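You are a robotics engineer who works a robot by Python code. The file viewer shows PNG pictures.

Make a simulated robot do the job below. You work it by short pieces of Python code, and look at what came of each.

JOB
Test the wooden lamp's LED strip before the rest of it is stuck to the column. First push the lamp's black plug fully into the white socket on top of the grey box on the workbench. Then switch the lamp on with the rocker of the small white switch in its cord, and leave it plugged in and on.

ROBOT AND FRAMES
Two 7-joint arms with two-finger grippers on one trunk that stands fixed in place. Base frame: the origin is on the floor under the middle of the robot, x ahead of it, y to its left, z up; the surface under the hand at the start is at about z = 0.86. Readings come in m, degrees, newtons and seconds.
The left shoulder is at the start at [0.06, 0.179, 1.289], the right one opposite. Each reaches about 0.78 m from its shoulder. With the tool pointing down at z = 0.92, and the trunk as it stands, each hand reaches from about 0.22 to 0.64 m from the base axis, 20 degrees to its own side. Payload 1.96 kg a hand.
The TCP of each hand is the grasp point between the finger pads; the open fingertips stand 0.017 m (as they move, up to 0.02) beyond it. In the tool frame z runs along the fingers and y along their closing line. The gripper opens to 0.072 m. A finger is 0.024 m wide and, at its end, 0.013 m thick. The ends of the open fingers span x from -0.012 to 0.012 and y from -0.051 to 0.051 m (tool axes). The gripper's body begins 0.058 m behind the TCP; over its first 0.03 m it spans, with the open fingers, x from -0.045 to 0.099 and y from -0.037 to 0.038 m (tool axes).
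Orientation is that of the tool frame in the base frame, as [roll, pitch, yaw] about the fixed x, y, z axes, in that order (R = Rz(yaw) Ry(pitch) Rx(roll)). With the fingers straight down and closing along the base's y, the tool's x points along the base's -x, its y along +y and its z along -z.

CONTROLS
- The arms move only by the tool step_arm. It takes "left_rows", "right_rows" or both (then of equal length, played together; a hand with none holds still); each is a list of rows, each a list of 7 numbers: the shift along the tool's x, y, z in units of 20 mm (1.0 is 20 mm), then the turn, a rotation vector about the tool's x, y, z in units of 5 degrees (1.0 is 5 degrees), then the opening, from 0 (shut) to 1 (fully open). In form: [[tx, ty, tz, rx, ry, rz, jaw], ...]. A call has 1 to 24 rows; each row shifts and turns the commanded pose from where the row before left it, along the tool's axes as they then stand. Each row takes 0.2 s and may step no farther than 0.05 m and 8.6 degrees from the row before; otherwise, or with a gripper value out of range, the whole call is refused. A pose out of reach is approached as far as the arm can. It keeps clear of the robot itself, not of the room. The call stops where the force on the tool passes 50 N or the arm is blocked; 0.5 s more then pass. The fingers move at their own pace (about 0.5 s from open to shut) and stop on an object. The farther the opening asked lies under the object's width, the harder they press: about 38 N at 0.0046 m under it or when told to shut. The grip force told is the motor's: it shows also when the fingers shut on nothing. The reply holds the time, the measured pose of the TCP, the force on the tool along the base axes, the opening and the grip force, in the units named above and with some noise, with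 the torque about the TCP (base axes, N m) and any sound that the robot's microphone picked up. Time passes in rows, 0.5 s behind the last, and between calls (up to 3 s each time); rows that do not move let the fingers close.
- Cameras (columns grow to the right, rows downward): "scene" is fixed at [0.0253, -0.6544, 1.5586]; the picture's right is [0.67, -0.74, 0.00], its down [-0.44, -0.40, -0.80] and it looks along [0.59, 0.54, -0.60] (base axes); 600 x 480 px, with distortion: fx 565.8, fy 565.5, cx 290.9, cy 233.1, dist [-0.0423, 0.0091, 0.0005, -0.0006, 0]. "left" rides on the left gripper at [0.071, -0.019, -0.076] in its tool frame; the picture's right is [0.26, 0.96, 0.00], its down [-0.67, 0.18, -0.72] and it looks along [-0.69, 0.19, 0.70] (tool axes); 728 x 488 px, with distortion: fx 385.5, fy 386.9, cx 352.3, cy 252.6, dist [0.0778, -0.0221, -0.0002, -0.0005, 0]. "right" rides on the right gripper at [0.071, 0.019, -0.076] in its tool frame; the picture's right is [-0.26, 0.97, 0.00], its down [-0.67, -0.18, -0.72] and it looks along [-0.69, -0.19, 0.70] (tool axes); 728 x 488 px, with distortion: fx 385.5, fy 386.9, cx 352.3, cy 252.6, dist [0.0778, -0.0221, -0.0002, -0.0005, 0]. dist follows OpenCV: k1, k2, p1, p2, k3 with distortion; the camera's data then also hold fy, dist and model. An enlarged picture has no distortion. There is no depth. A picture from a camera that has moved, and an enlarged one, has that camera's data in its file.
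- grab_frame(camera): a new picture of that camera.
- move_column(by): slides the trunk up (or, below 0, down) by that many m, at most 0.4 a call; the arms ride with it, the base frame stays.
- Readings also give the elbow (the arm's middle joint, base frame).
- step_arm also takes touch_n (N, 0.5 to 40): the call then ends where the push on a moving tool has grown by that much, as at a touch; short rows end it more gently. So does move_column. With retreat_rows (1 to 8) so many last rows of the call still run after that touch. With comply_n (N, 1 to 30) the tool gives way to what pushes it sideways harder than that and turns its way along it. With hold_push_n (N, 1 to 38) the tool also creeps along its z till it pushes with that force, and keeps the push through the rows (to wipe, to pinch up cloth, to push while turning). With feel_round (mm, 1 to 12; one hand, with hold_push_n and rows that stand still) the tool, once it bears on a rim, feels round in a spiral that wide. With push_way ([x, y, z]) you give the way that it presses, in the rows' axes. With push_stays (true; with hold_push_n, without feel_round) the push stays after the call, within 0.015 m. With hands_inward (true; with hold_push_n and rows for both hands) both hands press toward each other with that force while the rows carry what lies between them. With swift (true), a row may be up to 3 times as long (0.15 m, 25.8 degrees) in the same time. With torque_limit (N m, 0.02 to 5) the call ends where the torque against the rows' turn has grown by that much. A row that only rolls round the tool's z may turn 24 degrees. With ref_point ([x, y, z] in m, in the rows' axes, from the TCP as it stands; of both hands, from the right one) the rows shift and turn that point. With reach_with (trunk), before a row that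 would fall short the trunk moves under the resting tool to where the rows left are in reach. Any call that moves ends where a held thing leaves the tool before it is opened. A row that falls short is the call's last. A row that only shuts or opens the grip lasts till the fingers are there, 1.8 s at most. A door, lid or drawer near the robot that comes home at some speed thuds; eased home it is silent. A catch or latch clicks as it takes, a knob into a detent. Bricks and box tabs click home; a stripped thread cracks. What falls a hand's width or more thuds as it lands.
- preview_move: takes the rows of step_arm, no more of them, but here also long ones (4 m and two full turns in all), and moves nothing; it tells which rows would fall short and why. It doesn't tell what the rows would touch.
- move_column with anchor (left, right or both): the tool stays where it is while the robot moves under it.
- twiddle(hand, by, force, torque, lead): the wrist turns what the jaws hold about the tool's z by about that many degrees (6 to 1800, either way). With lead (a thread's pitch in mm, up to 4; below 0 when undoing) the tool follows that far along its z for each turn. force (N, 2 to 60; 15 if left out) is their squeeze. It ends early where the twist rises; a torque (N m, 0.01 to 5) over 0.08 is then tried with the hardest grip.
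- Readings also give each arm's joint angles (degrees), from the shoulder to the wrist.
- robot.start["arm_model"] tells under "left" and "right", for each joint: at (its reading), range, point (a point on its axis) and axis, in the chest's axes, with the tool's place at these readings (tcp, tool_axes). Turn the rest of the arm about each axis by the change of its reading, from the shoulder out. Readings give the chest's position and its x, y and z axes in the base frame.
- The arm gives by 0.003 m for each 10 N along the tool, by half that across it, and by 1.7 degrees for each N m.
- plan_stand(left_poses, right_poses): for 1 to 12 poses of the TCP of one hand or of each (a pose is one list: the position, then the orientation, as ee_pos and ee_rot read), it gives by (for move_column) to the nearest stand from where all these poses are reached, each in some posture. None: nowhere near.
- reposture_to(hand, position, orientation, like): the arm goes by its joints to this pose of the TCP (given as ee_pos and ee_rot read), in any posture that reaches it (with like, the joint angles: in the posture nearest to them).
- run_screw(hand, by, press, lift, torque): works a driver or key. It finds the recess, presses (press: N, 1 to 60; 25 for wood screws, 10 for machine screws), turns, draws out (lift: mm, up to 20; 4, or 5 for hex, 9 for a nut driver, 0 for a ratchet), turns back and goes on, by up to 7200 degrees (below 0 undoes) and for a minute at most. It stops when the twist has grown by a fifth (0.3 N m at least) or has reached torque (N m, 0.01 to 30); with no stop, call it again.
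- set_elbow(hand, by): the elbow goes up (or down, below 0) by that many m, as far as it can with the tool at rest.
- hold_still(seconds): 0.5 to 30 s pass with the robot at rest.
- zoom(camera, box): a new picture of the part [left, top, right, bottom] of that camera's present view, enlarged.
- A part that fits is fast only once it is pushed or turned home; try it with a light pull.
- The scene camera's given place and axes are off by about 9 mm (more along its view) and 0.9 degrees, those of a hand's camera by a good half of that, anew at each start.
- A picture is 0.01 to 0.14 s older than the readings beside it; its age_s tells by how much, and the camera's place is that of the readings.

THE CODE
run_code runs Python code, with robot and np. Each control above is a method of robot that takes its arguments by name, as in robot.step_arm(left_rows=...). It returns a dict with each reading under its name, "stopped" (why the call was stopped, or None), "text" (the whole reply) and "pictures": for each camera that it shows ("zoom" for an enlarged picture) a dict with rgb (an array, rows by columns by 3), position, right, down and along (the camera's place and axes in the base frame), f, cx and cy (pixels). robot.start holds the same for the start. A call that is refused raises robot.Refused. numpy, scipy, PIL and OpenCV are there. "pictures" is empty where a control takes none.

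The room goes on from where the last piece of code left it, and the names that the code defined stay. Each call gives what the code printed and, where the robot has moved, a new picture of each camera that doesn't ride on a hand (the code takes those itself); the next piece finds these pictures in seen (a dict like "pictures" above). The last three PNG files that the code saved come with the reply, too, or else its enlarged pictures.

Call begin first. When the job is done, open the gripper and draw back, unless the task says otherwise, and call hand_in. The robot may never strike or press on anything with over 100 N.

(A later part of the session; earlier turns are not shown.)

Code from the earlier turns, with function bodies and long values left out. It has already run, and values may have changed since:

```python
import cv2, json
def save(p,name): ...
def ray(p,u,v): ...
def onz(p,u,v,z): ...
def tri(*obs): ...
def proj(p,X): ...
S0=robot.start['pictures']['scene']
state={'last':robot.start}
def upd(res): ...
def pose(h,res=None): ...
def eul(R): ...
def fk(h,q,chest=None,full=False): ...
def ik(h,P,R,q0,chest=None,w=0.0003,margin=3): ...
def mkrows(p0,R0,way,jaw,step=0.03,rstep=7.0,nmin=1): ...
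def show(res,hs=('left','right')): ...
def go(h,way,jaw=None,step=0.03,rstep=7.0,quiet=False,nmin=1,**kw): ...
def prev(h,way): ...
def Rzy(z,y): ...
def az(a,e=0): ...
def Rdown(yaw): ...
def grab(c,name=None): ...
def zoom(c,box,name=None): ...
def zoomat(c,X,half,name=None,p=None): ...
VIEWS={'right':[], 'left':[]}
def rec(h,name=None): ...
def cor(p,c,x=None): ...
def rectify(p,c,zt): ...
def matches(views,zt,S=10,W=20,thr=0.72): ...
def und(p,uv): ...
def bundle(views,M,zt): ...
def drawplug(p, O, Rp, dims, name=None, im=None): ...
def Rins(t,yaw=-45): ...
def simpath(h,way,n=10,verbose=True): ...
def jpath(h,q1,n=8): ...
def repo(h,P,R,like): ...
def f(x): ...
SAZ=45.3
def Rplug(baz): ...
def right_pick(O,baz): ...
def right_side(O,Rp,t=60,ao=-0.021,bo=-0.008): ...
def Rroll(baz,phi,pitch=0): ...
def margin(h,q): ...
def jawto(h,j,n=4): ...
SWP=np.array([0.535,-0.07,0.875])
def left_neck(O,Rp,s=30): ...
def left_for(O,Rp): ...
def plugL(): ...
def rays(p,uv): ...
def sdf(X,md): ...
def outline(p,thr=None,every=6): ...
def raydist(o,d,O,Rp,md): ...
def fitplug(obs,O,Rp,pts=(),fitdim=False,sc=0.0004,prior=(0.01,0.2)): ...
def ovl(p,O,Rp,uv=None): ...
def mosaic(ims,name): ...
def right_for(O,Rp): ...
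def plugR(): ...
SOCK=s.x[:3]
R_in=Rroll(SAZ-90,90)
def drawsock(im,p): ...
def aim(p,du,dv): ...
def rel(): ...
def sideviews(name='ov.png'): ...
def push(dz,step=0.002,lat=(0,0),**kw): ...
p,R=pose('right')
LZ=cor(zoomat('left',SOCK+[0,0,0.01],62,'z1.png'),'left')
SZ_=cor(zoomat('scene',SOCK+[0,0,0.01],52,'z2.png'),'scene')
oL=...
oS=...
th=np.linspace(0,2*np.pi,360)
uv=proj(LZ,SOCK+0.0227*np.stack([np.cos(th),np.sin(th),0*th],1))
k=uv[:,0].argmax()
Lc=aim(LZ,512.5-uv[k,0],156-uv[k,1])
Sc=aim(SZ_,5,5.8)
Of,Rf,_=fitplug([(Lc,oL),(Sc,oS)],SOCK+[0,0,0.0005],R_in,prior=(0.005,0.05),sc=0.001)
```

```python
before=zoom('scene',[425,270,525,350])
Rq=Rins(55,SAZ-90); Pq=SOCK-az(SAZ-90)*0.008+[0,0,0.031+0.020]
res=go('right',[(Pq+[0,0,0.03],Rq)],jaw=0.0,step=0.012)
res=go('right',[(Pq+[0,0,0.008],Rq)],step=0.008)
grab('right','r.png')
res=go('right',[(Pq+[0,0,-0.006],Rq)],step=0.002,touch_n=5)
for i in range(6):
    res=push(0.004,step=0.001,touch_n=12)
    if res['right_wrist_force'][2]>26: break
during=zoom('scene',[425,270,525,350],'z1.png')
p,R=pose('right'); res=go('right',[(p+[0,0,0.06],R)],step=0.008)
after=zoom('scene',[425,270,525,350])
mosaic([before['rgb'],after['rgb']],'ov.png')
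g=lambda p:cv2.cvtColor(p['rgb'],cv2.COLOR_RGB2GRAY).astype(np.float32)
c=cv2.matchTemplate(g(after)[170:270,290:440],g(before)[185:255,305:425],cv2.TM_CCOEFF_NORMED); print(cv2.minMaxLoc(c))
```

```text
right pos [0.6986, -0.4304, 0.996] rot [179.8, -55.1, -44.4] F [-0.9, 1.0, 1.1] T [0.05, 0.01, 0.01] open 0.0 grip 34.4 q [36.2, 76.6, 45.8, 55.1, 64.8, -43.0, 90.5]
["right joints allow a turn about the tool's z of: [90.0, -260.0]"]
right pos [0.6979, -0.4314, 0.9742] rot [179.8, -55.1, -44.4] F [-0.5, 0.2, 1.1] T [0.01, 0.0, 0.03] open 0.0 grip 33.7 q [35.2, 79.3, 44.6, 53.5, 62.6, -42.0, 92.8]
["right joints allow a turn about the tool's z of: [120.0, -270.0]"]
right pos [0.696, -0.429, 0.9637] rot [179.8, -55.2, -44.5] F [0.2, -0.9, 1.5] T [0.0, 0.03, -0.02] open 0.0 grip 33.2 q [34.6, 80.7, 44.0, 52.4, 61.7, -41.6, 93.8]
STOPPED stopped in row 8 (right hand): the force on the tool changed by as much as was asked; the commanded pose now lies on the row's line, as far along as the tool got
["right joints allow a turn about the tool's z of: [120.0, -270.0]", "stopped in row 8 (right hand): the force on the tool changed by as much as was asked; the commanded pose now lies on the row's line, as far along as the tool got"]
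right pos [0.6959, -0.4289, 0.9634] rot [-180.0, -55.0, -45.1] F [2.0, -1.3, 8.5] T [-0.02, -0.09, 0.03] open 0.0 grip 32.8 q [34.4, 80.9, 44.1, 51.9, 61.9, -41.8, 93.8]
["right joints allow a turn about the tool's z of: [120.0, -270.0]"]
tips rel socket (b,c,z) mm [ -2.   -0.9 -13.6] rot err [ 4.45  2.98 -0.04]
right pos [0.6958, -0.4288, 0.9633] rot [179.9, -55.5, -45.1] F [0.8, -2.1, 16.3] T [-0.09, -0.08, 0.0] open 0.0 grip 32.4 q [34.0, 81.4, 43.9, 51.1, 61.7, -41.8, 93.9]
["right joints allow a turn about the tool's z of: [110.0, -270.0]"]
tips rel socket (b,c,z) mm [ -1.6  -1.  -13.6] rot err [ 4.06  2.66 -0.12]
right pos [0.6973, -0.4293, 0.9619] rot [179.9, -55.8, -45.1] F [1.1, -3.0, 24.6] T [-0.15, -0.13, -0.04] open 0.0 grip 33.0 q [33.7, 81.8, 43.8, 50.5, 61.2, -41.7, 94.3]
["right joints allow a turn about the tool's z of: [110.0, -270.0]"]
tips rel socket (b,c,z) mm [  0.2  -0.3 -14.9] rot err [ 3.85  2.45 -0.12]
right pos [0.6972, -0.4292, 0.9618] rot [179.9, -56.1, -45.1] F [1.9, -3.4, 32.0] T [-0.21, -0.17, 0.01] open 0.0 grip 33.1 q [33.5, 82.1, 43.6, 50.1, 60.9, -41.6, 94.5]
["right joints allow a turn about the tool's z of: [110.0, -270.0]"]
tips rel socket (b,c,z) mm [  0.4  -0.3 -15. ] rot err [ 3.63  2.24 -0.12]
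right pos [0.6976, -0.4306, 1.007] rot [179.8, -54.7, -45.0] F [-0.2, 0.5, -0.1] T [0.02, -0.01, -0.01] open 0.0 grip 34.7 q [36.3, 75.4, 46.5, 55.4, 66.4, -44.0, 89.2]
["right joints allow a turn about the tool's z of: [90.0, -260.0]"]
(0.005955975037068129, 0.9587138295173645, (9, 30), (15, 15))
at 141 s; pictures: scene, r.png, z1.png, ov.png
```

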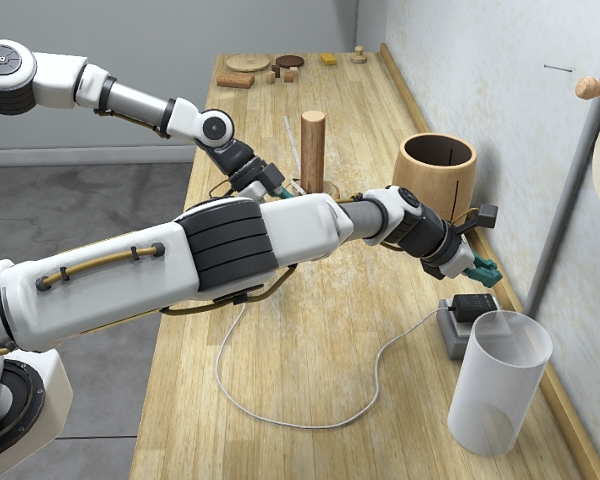

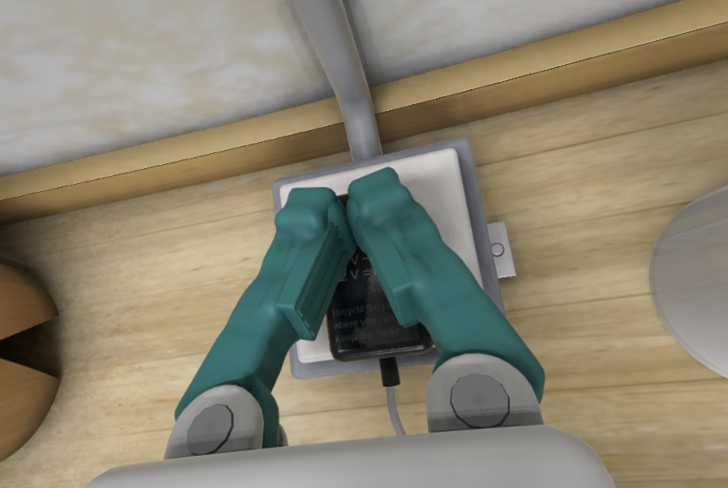

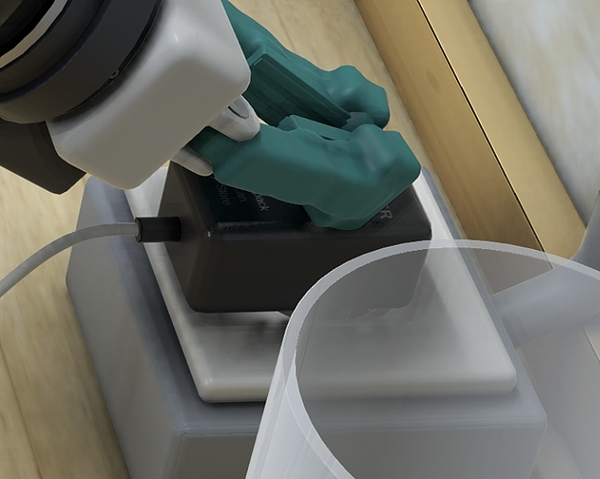

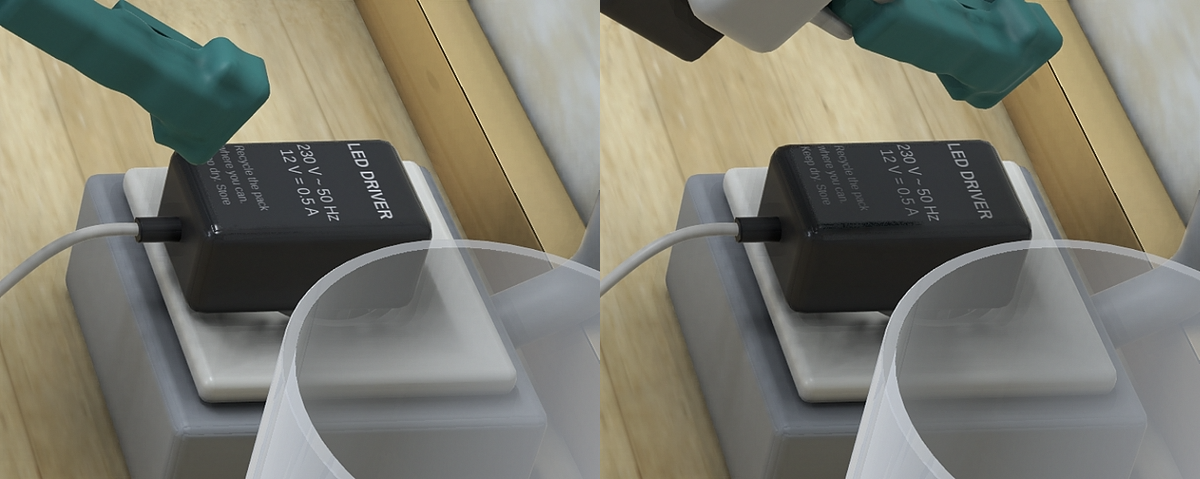

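```python
res=go('right',[([0.62,-0.34,1.08],Rins(55,-40))],jaw=0.65,step=0.02)
SW=[]
res=go('left',[([0.54,-0.05,1.02],Rzy(az(-60,-65),az(30)))],step=0.02,rstep=5)
res=go('left',[([0.525,-0.05,0.975],Rzy(az(-45,-80),az(45)))],step=0.02,rstep=5)
p=rec('left'); SW.append(cor(zoomat('left',SWP,100,'s0.png',cor(p,'left')),'left'))
res=go('left',[([0.49,-0.065,0.97],Rzy(az(-30,-85),az(110)))],step=0.02,rstep=5)
p=rec('left'); SW.append(cor(zoomat('left',SWP,100,'s1.png',cor(p,'left')),'left'))
SW.append(cor(zoom('scene',[195,245,295,325],'s2.png'),'scene'))
```

```text
right pos [0.618, -0.3409, 1.0773] rot [-179.4, -55.3, -40.1] F [0.2, 0.3, -0.6] T [0.0, 0.02, -0.03] open 0.0472 grip 0.0 q [47.5, 50.6, 52.9, 96.6, 63.6, -50.7, 106.4]
["right joints allow a turn about the tool's z of: [120.0, -290.0]"]
left pos [0.5408, -0.0491, 1.02] rot [-179.8, 25.2, 120.2] F [0.8, 0.1, -0.6] T [-0.02, -0.01, 0.0] open 0.0721 grip 0.1 q [10.6, 48.8, 42.6, 88.9, -24.3, 33.6, -26.3]
["left joints allow a turn about the tool's z of: [170.0, -250.0]"]
left pos [0.5236, -0.0507, 0.9744] rot [179.7, 9.7, 134.7] F [-0.5, -0.1, -0.2] T [-0.04, -0.03, 0.0] open 0.0721 grip 0.1 q [-5.8, 51.1, 28.2, 82.6, -26.9, 43.3, -4.0]
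["left joints allow a turn about the tool's z of: [180.0, -220.0]"]
left pos [0.4901, -0.0637, 0.9707] rot [-176.1, 2.8, -160.1] F [-0.9, 0.5, 1.0] T [-0.01, -0.02, 0.01] open 0.0721 grip 0.1 q [-20.6, 46.6, 12.0, 85.7, -12.1, 43.9, 56.9]
["left joints allow a turn about the tool's z of: [250.0, -150.0]"]
at 150 s; pictures: scene, s0.png, s1.png, s2.png
```

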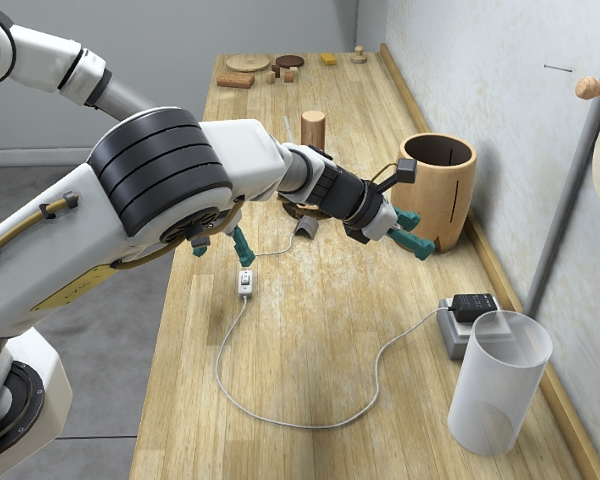

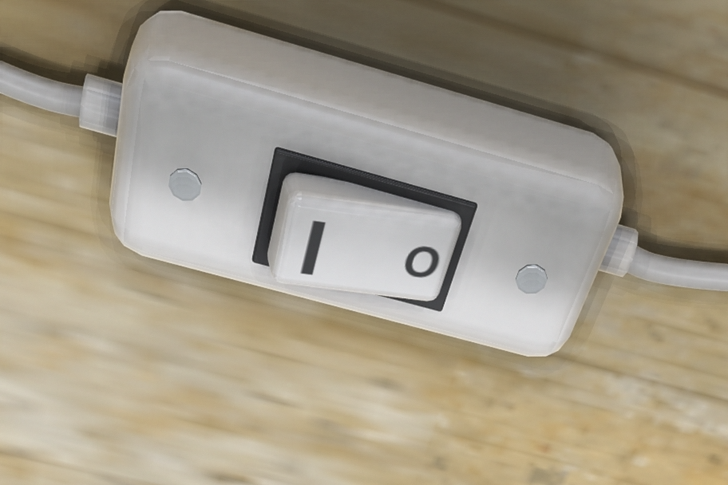

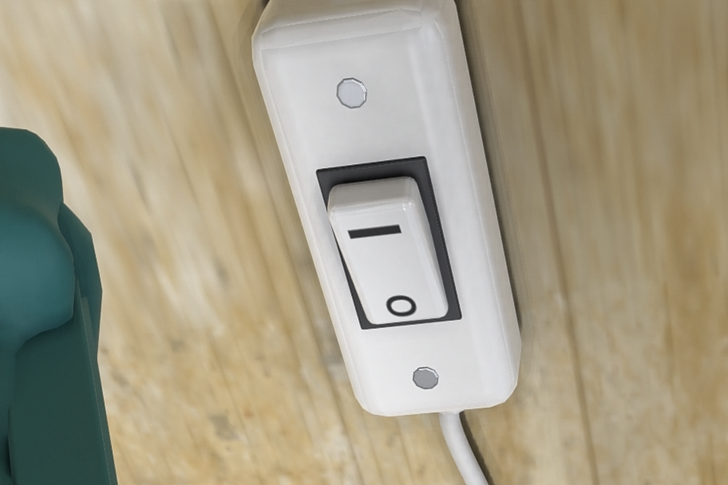

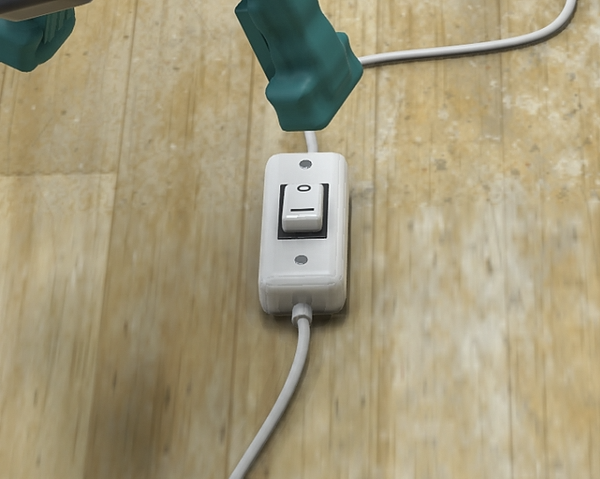

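```python
F={}
for n,pp in {'screw1':[(185,184),(351,93),(301,260)],'screw2':[(531,279),(425,378),(305,164)],'I':[(313,248),(374,232),(302,210)],'O':[(421,262),(401,306),(304,188)]}.items():
    F[n],e=tri(*[(SW[i],*pp[i]) for i in range(2)]); x,e2=tri(*[(SW[i],*pp[i]) for i in range(3)]); print(n,F[n],e,x,e2)
u=F['screw2']-F['screw1']; SWAZ=np.degrees(np.arctan2(u[1],u[0])); print(SWAZ,np.linalg.norm(u)); 
ctr=(F['screw1']+F['screw2'])/2
print('I rel',(F['I']-ctr)@az(SWAZ),(F['I']-ctr)[2],'O rel',(F['O']-ctr)@az(SWAZ),(F['O']-ctr)[2])
for tilt in (20,25,30):
  for sg in (1,-1):
    Rk=Rzy(az(SWAZ,tilt-90),az(SWAZ+90)); tip=np.array([0.011,sg*0.031,0.018])
    P=F['I']-Rk@tip
    print(tilt,sg,P,ik('left',P+[0,0,0.02],Rk,state['last']['left_joint angles']))
```

```text
screw1 [ 0.5159 -0.0832  0.8799] [0.4, 0.4] [ 0.5176 -0.0841  0.8763] [0.8, 1.4, 0.8]
screw2 [ 0.5464 -0.0526  0.88  ] [0.4, 0.4] [ 0.5487 -0.0528  0.8765] [0.7, 1.4, 0.8]
I [ 0.5272 -0.072   0.8855] [0.4, 0.4] [ 0.5291 -0.0727  0.8821] [0.8, 1.4, 0.8]
O [ 0.5364 -0.0626  0.8827] [0.4, 0.4] [ 0.5386 -0.0631  0.8791] [0.7, 1.5, 0.9]
45.080686808289094 0.043253762084343624
I rel -0.0056997972647281955 0.005628856886502276 O rel 0.007477227828492758 0.0027776812285111863
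20 1 [ 0.5521 -0.091   0.9062] (array([-45.7593,  69.6508, -21.1774,  56.2457,  -0.1   ,  52.    ,  83.6234]), np.float64(0.4855003234246373), np.float64(1.106695844995764))
20 -1 [ 0.5082 -0.0472  0.9062] (array([-39.8924,  55.8906,  -8.5356,  80.3535, -19.0297,  42.2091,  94.3113]), np.float64(0.00020197412432689554), np.float64(0.0007588326955657033))
25 1 [ 0.5508 -0.0923  0.9065] (array([-50.027 ,  71.2274, -26.3157,  56.3914,  -0.1756,  52.    ,  86.5257]), np.float64(0.30966452206424183), np.float64(0.7066061670378536))
25 -1 [ 0.5069 -0.0485  0.9065] (array([-44.5982,  56.6736, -12.3707,  81.0401, -22.0138,  41.9115,  99.4241]), np.float64(0.0002447469433789566), np.float64(0.0009077456091570024))
30 1 [ 0.5495 -0.0936  0.9066] (array([-54.1181,  73.1701, -31.2934,  56.5422,  -0.2442,  52.    ,  89.4611]), np.float64(0.2422306340921609), np.float64(0.5533705773446431))
30 -1 [ 0.5056 -0.0498  0.9066] (array([-49.1229,  57.9509, -16.0187,  81.3715, -24.8748,  42.1336, 104.4443]), np.float64(0.00028946714541897613), np.float64(0.001043686938725021))
at 150 s; pictures: none, as the robot has not moved
```

```python
Rk=Rzy(az(SWAZ,25-90),az(SWAZ+90)); tip=np.array([0.010,-0.030,0.018])
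TI=np.array([0.5275,-0.0728,0.884])
P=TI-Rk@tip
res=go('left',[(P+[0,0,0.05],Rk),(P+[0,0,0.015],Rk)],jaw=0.62,step=0.012,rstep=5)
p=rec('left','l.png')
K1=cor(zoom('left',[170,20,400,174],'z1.png'),'left'); K2=cor(zoom('scene',[195,235,295,315],'z2.png'),'scene')
pl,Rl=pose('left'); print(proj(K1,[pl+Rl@tip,TI]),proj(K2,[pl+Rl@tip,TI]))
```

```text
left pos [0.5081, -0.0511, 0.9201] rot [-179.5, 25.3, -134.5] F [-0.2, 0.8, 0.2] T [-0.01, 0.01, -0.03] open 0.0447 grip 0.0 q [-43.4, 57.2, -10.1, 80.9, -25.5, 41.5, 102.7]
["left joints allow a turn about the tool's z of: [290.0, -120.0]"]
[[313.0867 349.431 ]
 [358.192  201.9275]] [[296.382  224.9944]
 [295.5554 266.3002]]
at 153 s; pictures: scene, l.png, z1.png, z2.png
```

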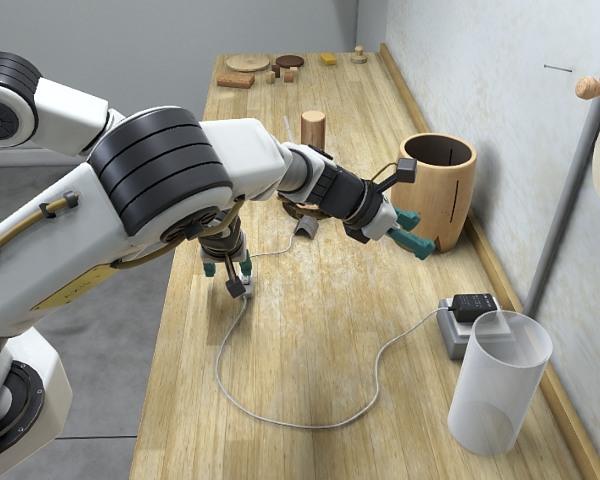

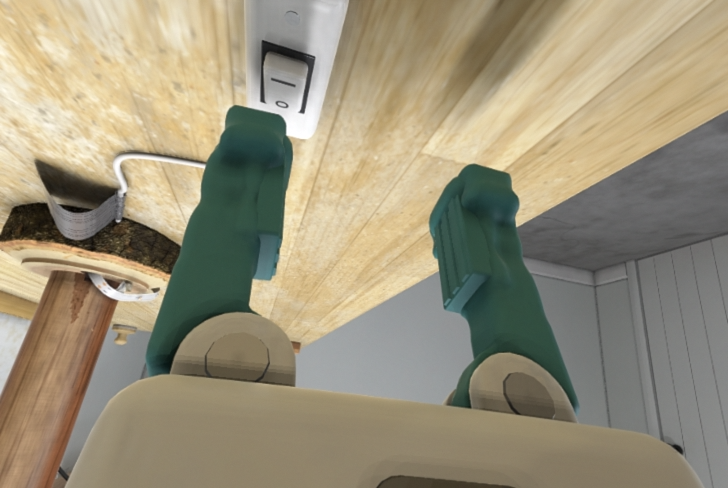

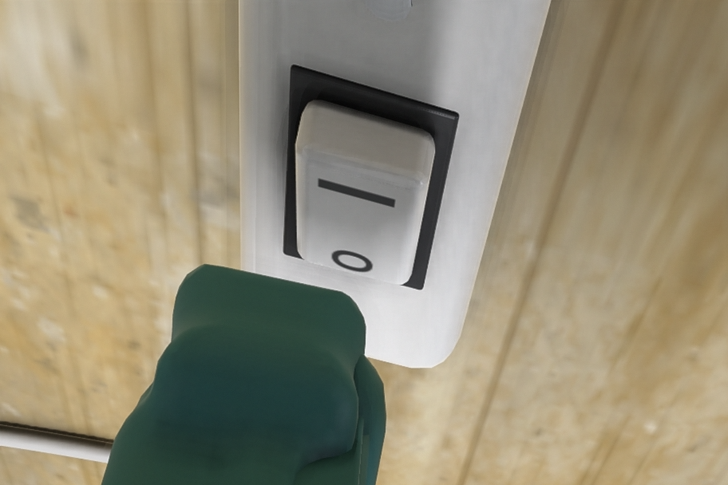

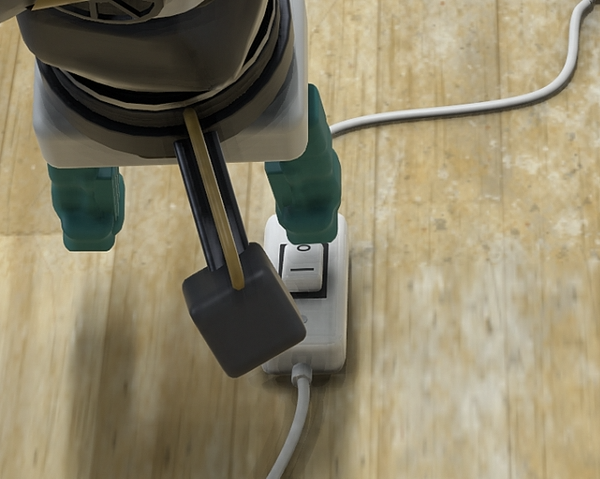

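```python
o,d=ray(K1,277,279); ot,dt=Rl.T@(o-pl),Rl.T@d
for z in (0.016,0.018,0.020,0.022): print(ot+dt*(z-ot[2])/dt[2])
K2c=aim(K2,6.5,2.7); K1c=aim(K1,357-358.2,193-201.9)
X,e=tri((K1c,277,279),(K2c,311,243)); print(X,e,Rl.T@(X-pl), X-TI)
for z in (0.016,0.018,0.020,0.022):
    Xw=pl+Rl@(ot+dt*(z-ot[2])/dt[2]); print(z,proj(K2c,Xw),(Xw-TI)@az(SWAZ),(Xw-TI)@az(SWAZ+90),(Xw-TI)[2])
```

```text
[ 0.0167 -0.0334  0.016 ]
[ 0.0156 -0.0336  0.018 ]
[ 0.0146 -0.0339  0.02  ]
[ 0.0135 -0.0341  0.022 ]
[ 0.5243 -0.0815  0.9014] [0.2, 0.2] [ 0.0175 -0.0328  0.0128] [-0.0032 -0.0087  0.0174]
0.016 [[313.9286 245.163 ]] -0.006280162075745436 -0.004487203582478745 0.014852494792793824
0.018 [[315.0783 244.5151]] -0.004446156100287051 -0.004715888331360742 0.013508676449776935
0.02 [[316.2228 243.8701]] -0.002612150124828578 -0.004944573080242808 0.012164858106760157
0.022 [[317.3622 243.2279]] -0.0007781441493701934 -0.005173257829124804 0.010821039763743379
at 153 s; pictures: none, as the robot has not moved
```

```python
p,R=pose('left')
res=go('left',[(p+az(SWAZ+90)*0.0042+az(SWAZ)*0.003+[0,0,-0.0075],R)],step=0.003)
upd(robot.hold_still(seconds=0.5))
K1=cor(zoom('left',[170,20,400,174],'z1.png'),'left'); K2=cor(zoom('scene',[195,235,295,315],'z2.png'),'scene')
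print(pose('left')[0])
```

```text
left pos [0.5064, -0.0461, 0.9117] rot [-179.5, 25.3, -134.5] F [-0.4, 0.0, 0.3] T [0.0, -0.04, 0.02] open 0.0447 grip 0.0 q [-43.3, 57.6, -10.4, 81.9, -25.7, 40.1, 103.0]
["left joints allow a turn about the tool's z of: [290.0, -110.0]"]
[ 0.5066 -0.0457  0.9117]
at 155 s; pictures: scene, z1.png, z2.png
```

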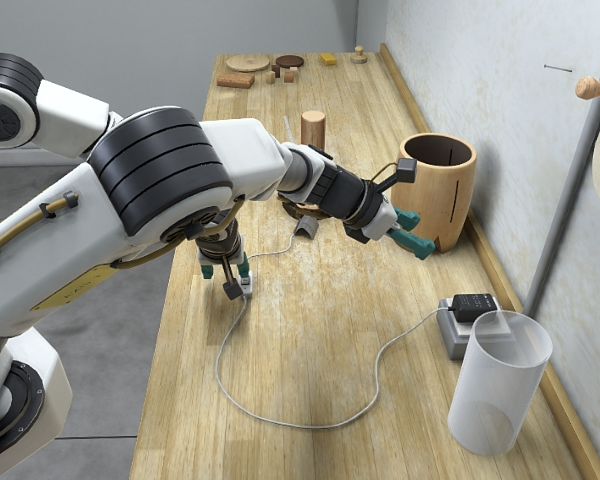

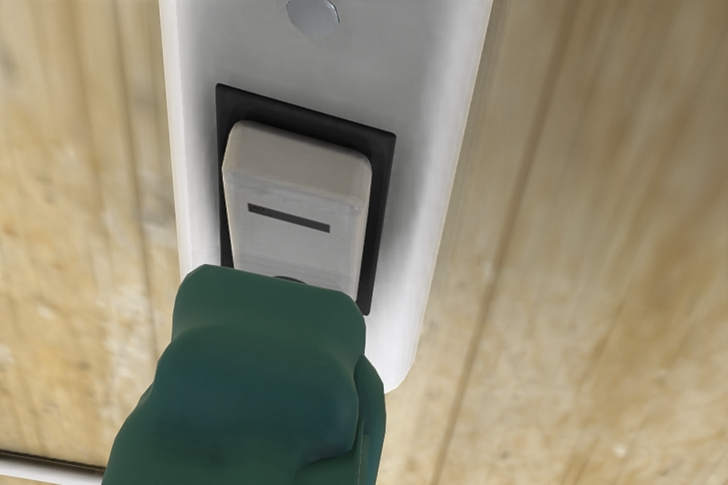

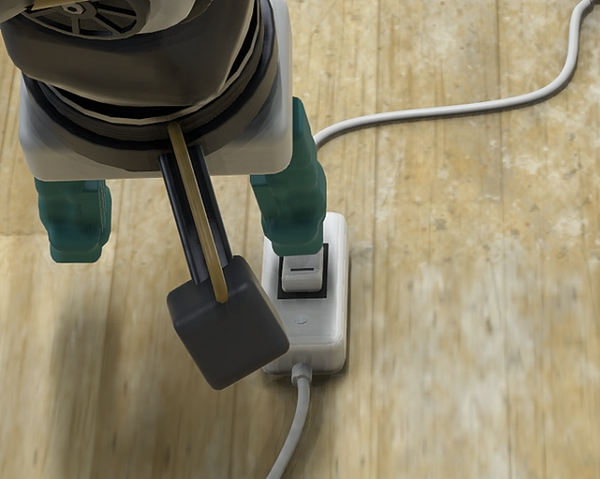

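```python
p,R=pose('left')
res=go('left',[(p+az(SWAZ+90)*(-0.0005)+[0,0,-0.008],R)],step=0.001,touch_n=2.5)
K1=cor(zoom('left',[170,20,400,174],'z1.png'),'left'); K2=cor(zoom('scene',[195,235,295,315],'z2.png'),'scene')
```

```text
left pos [0.5073, -0.0459, 0.9036] rot [-179.5, 25.3, -134.7] F [0.3, -0.1, -0.1] T [0.0, 0.0, -0.01] open 0.0447 grip 0.1 q [-43.3, 59.0, -10.6, 81.3, -25.7, 39.4, 103.4]
["left joints allow a turn about the tool's z of: [290.0, -110.0]"]
at 157 s; pictures: scene, z1.png, z2.png
```

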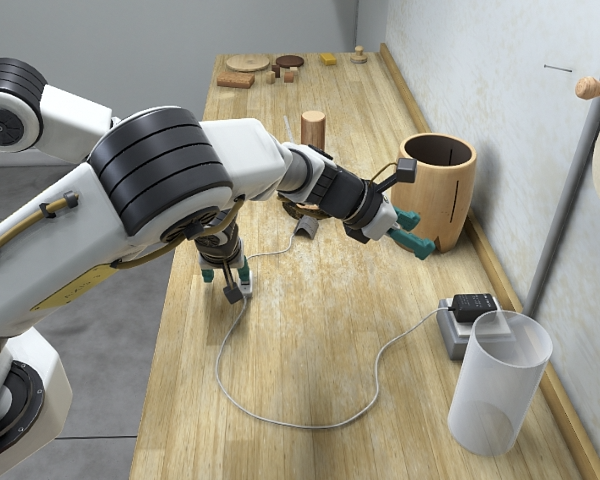

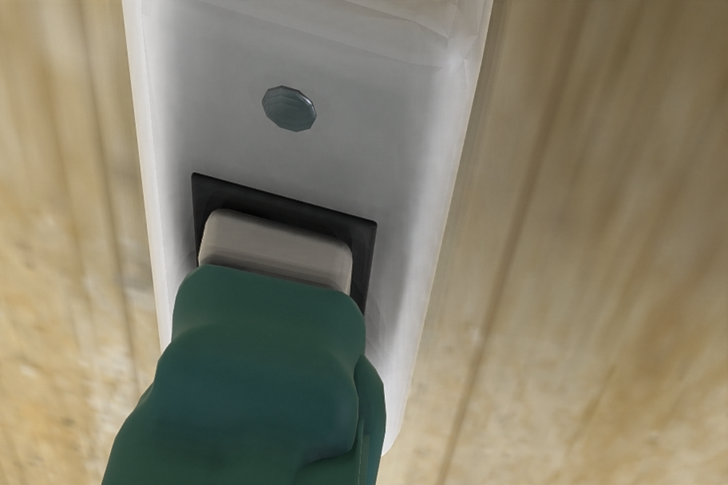

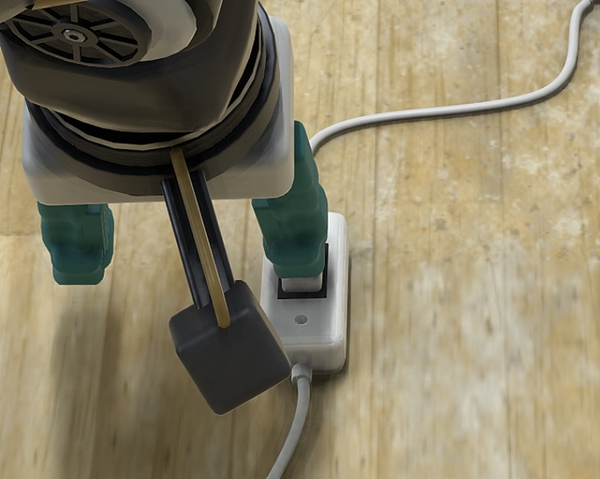

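```python
for i in range(4):
    p,R=pose('left')
    res=go('left',[(p+[0,0,-0.003],R)],step=0.001,touch_n=8)
    if 'heard' in res['text'] or res['stopped'] or res['left_wrist_force'][2]>9: break
K1=cor(zoom('left',[170,20,400,174],'z1.png'),'left'); grab('left','l.png')
```

```text
left pos [0.5069, -0.0461, 0.901] rot [-179.4, 25.4, -134.5] F [-0.2, -0.5, 2.0] T [-0.05, -0.06, -0.03] open 0.0447 grip 0.0 q [-43.4, 59.4, -10.6, 81.0, -25.7, 39.2, 103.5]
["left joints allow a turn about the tool's z of: [290.0, -110.0]"]
left pos [0.5073, -0.0479, 0.9005] rot [-179.2, 25.3, -134.3] F [0.3, 0.3, 7.4] T [-0.16, -0.18, 0.02] open 0.0447 grip 0.2 q [-43.5, 59.6, -10.8, 81.1, -25.8, 38.8, 103.8]
["left joints allow a turn about the tool's z of: [290.0, -110.0]", 'heard: click']
at 159 s; pictures: scene, z1.png, l.png
```

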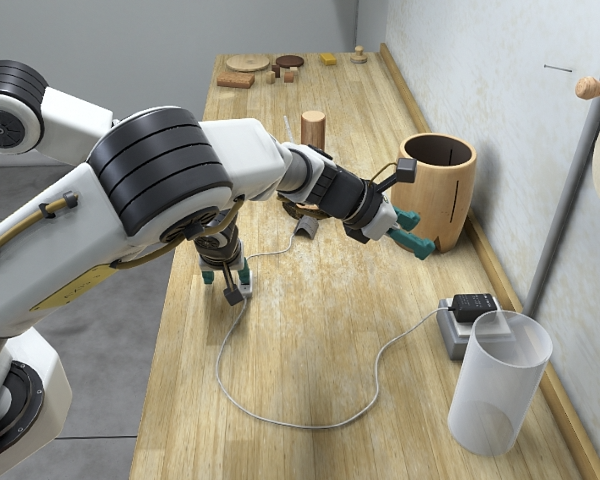

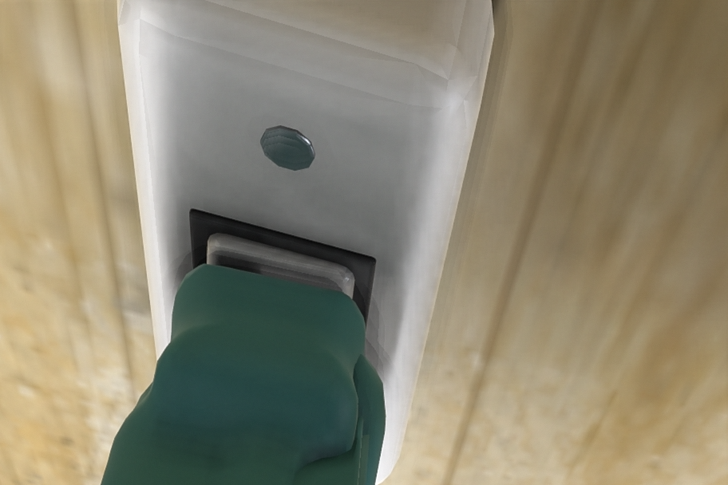

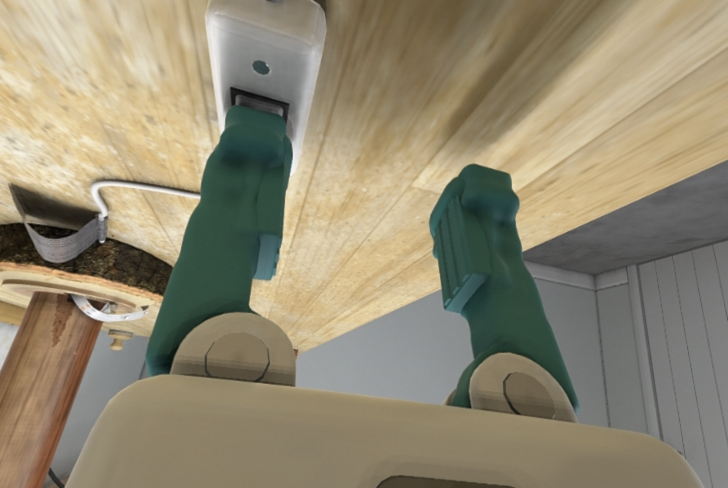

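```python
p,R=pose('left')
res=go('left',[(p+[0,0,0.02],R),(p+[-0.01,-0.0,0.06],R)],step=0.006)
upd(robot.hold_still(seconds=1))
D=grab('left','l.png')
zoomat('left',TI,90,'z1.png',cor(D,'left'))
zoomat('left',[0.82,0.02,0.92],130,'z2.png',cor(D,'left'))
```

```text
left pos [0.4979, -0.047, 0.9577] rot [-179.4, 25.3, -134.5] F [-0.2, -0.4, -0.1] T [0.03, 0.0, -0.03] open 0.0447 grip 0.1 q [-44.4, 49.9, -10.7, 86.5, -25.1, 43.0, 101.4]
["left joints allow a turn about the tool's z of: [290.0, -120.0]"]
at 163 s; pictures: scene, l.png, z1.png, z2.png
```

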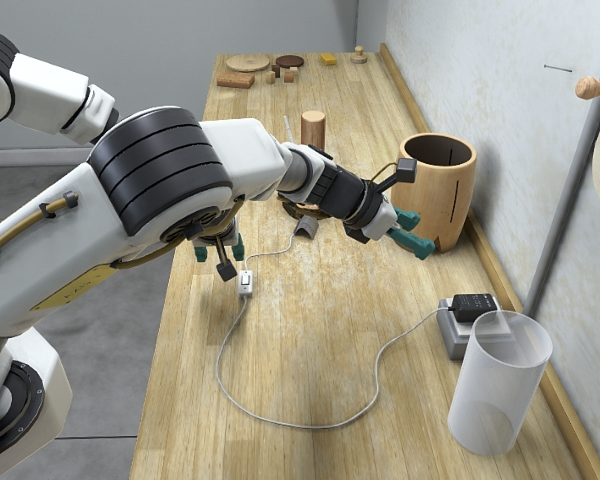

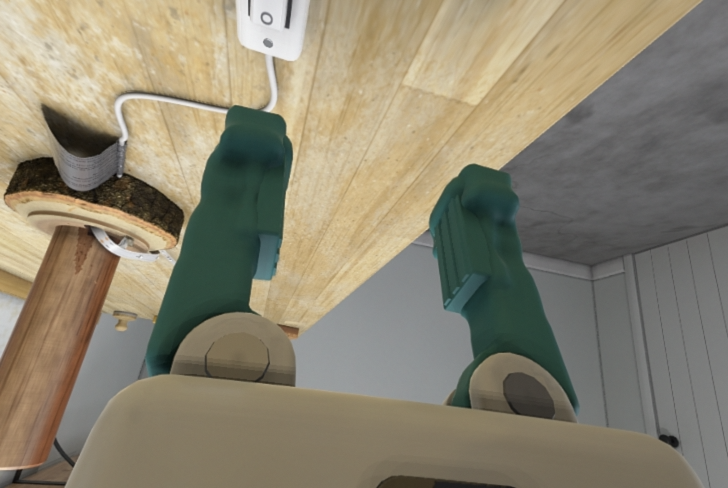

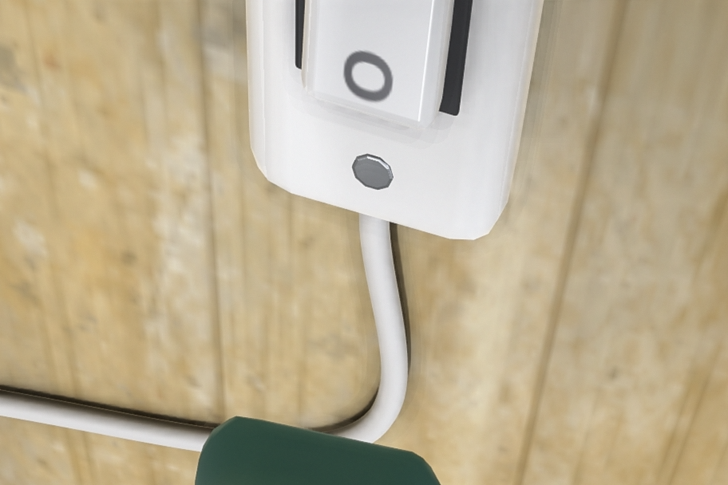

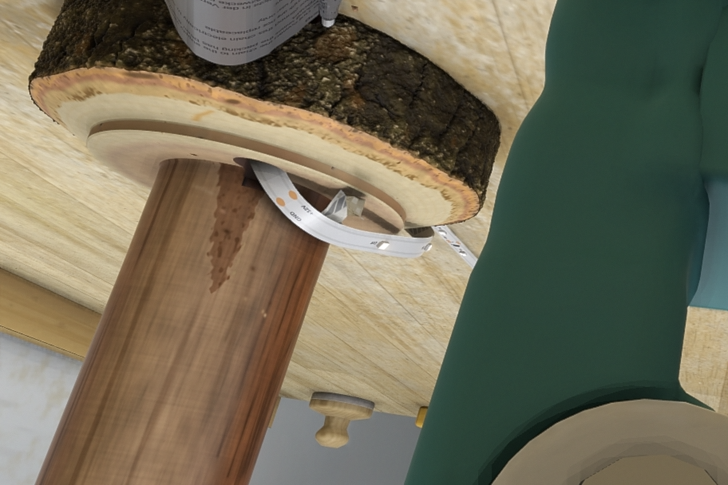

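```python
res=go('left',[([0.48,0.0,1.04],Rzy(az(30,-65),az(120)))],jaw=1.0,step=0.015,rstep=4)
WR=[([0.52,-0.33,1.14],Rins(50,-25))]
prev('right',WR)
res=go('right',WR,jaw=1.0,step=0.02,rstep=4)
upd(robot.hold_still(seconds=1))
D=grab('left','l.png')
zoomat('left',[0.86,0.09,0.88],100,'z1.png',cor(D,'left'))
zoom('scene',[235,105,375,217],'z2.png')
```

```text
left pos [0.4811, -0.0004, 1.0391] rot [179.8, 24.8, -150.1] F [-0.9, -0.3, -0.2] T [-0.01, 0.02, 0.0] open 0.072 grip 0.1 q [-39.5, 29.0, -9.2, 104.3, -28.6, 38.5, 83.2]
["left joints allow a turn about the tool's z of: [270.0, -150.0]"]
2 every row is in reach
right pos [0.5225, -0.3299, 1.1409] rot [179.8, -49.9, -24.7] F [-1.1, -1.3, 0.2] T [-0.03, 0.0, 0.03] open 0.0719 grip 0.1 q [77.2, 23.8, 69.7, 120.4, 81.6, -26.3, 91.0]
["right joints allow a turn about the tool's z of: [90.0, -260.0]"]
at 167 s; pictures: scene, l.png, z1.png, z2.png
```

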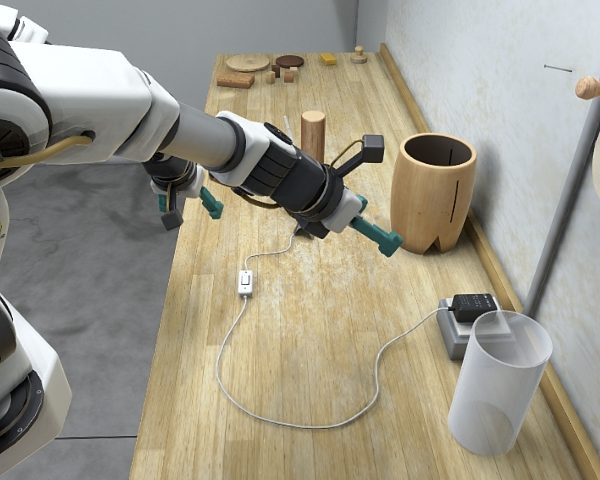

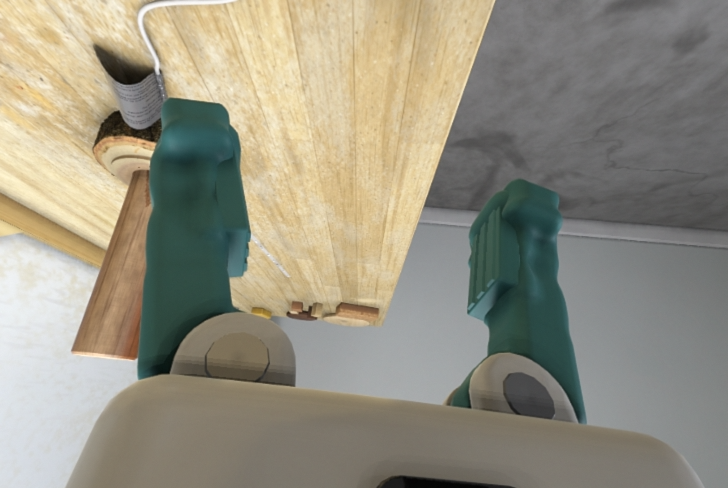

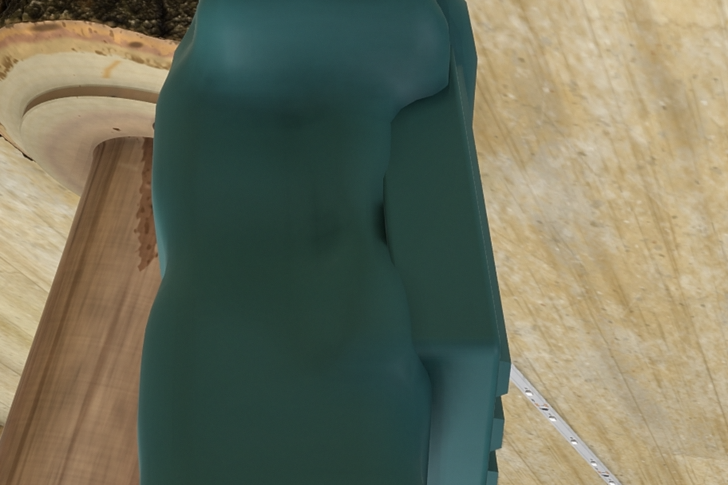

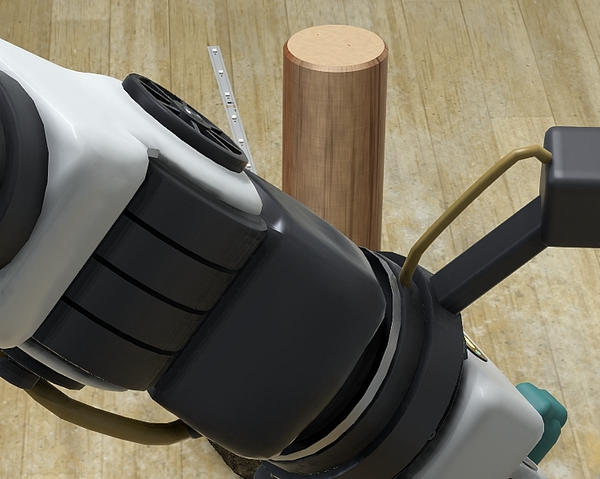

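```python
res=go('left',[([0.58,0.08,1.03],Rzy(az(-5,-72),az(85)))],step=0.015,rstep=4)
upd(robot.hold_still(seconds=0.5))
D=grab('left','l.png')
zoomat('left',[0.84,0.10,0.875],110,'z1.png',cor(D,'left'))
def crop(p,X,half=70):
    u,v=proj(cor(p,'left'),X)[0]; u=int(u);v=int(v)
    return cv2.resize(p['rgb'][max(0,v-half*2//3):v+half*2//3,max(0,u-half):u+half],(700,466),interpolation=cv2.INTER_CUBIC)
mosaic([crop(VIEWS['left'][0],[0.85,0.12,0.87]),crop(D,[0.85,0.12,0.87],100)],'cmp.png')
```

```text
left pos [0.5798, 0.0793, 1.031] rot [-180.0, 18.0, 174.8] F [-0.4, 0.3, 0.0] T [0.01, 0.02, -0.02] open 0.072 grip 0.0 q [-2.3, 39.4, 12.3, 87.6, -16.0, 36.4, 16.9]
["left joints allow a turn about the tool's z of: [210.0, -200.0]"]
at 170 s; pictures: scene, l.png, z1.png, cmp.png
```

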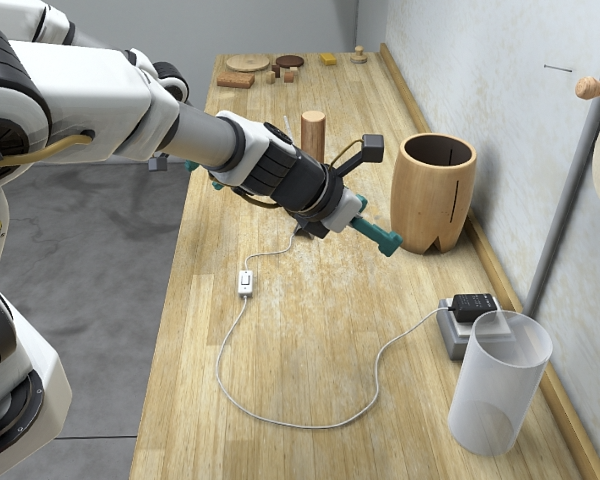

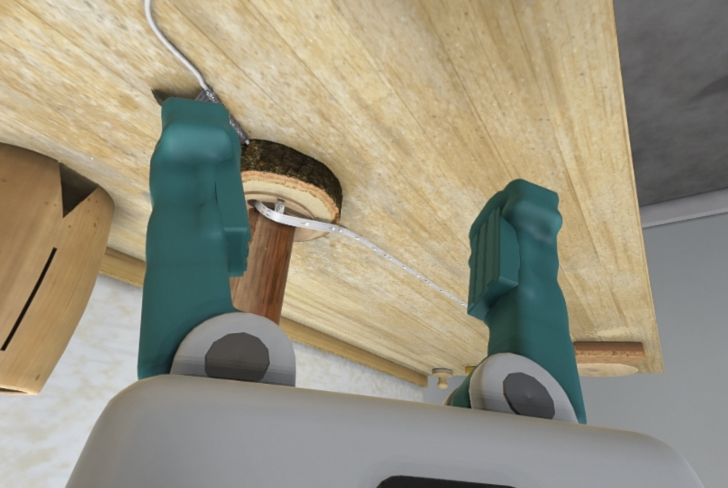

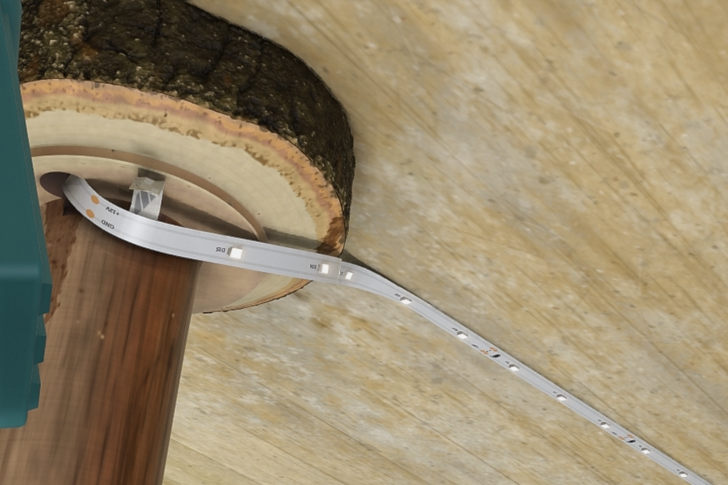

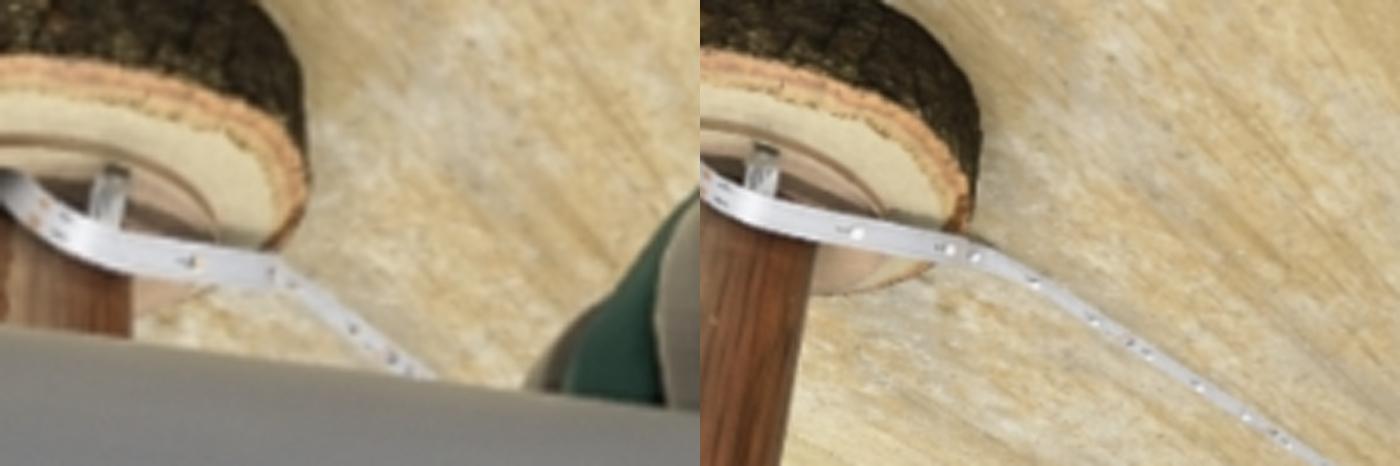

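```python
res=go('left',[([0.45,0.12,1.10],Rzy(az(-5,-72),az(85)))],step=0.02)
res=upd(robot.hold_still(seconds=3)); show(res)
a=zoom('scene',[425,270,525,350]); b=zoom('scene',[195,245,295,325]); s=grab('scene')
mosaic([a['rgb'],b['rgb'],S0['rgb'],s['rgb']],'fin.png')
```

```text
left pos [0.4491, 0.1198, 1.1017] rot [180.0, 18.3, 175.0] F [0.2, 1.0, 0.1] T [-0.02, -0.05, -0.04] open 0.072 grip 0.2 q [6.4, 6.5, 16.3, 121.4, -5.5, 34.2, 8.4]
["left joints allow a turn about the tool's z of: [220.0, -160.0]"]
left pos [0.4492, 0.1185, 1.1004] rot [-180.0, 18.1, 174.9] F [0.0, -0.8, -0.3] T [0.0, 0.03, 0.02] open 0.072 grip 0.1 q [6.4, 6.6, 16.2, 121.2, -5.6, 34.4, 8.5]
right pos [0.5209, -0.3297, 1.1422] rot [179.7, -49.8, -24.9] F [0.5, -0.7, 0.6] T [0.0, -0.04, -0.03] open 0.0719 grip 0.0 q [77.2, 23.8, 69.7, 120.4, 81.8, -26.4, 90.9]
at 175 s; pictures: scene, fin.png
```

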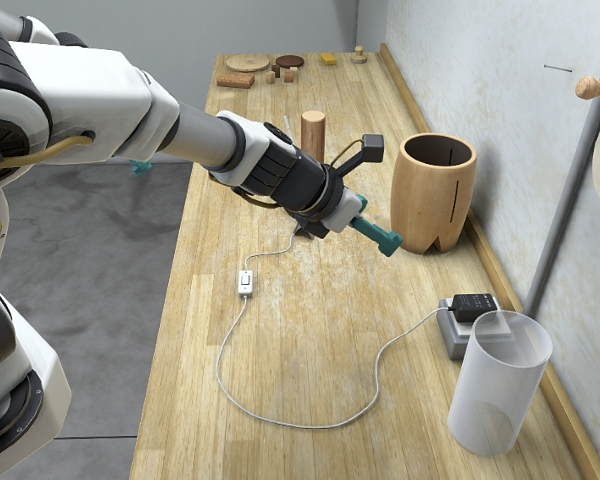

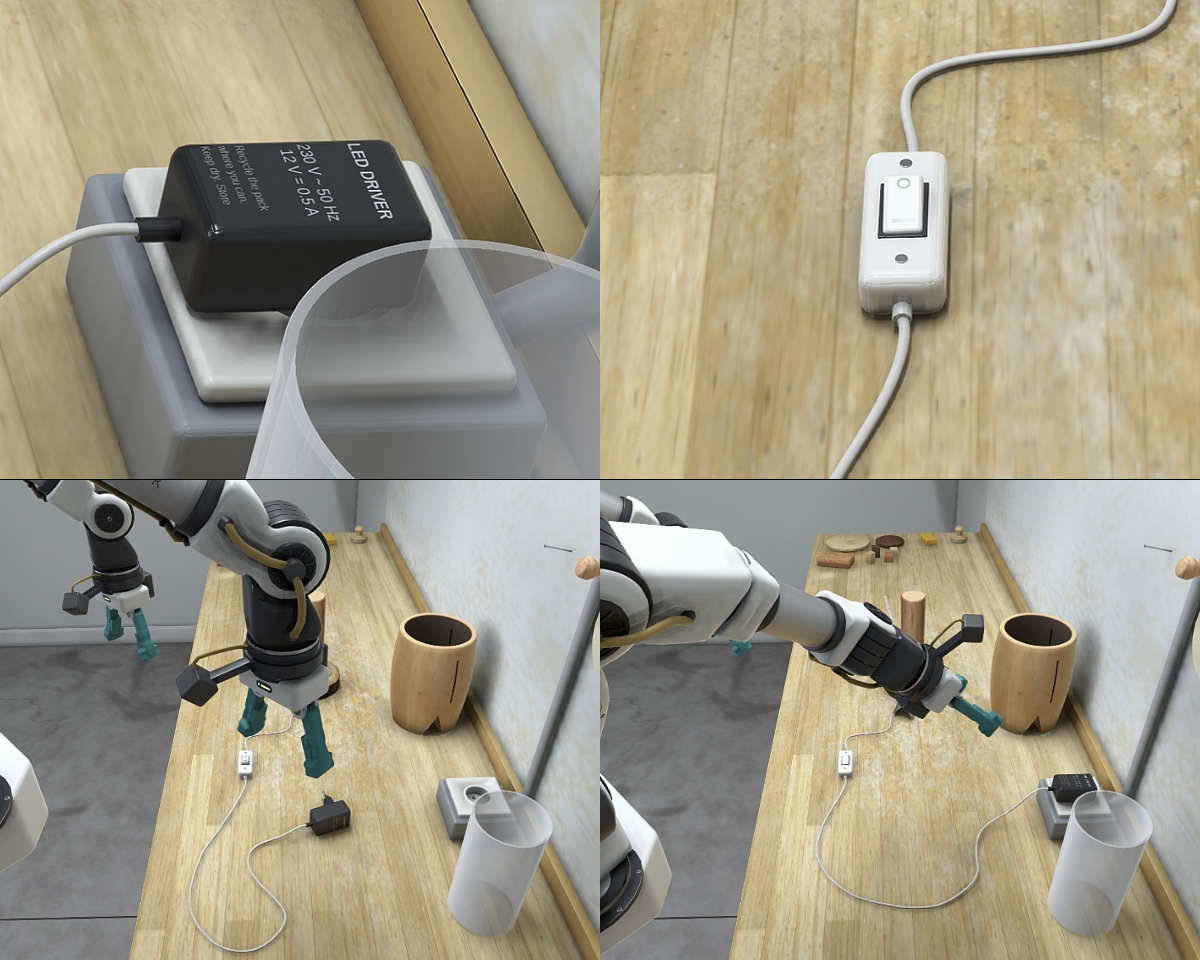

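Request:
hand_in()

```text
Handed in.
```

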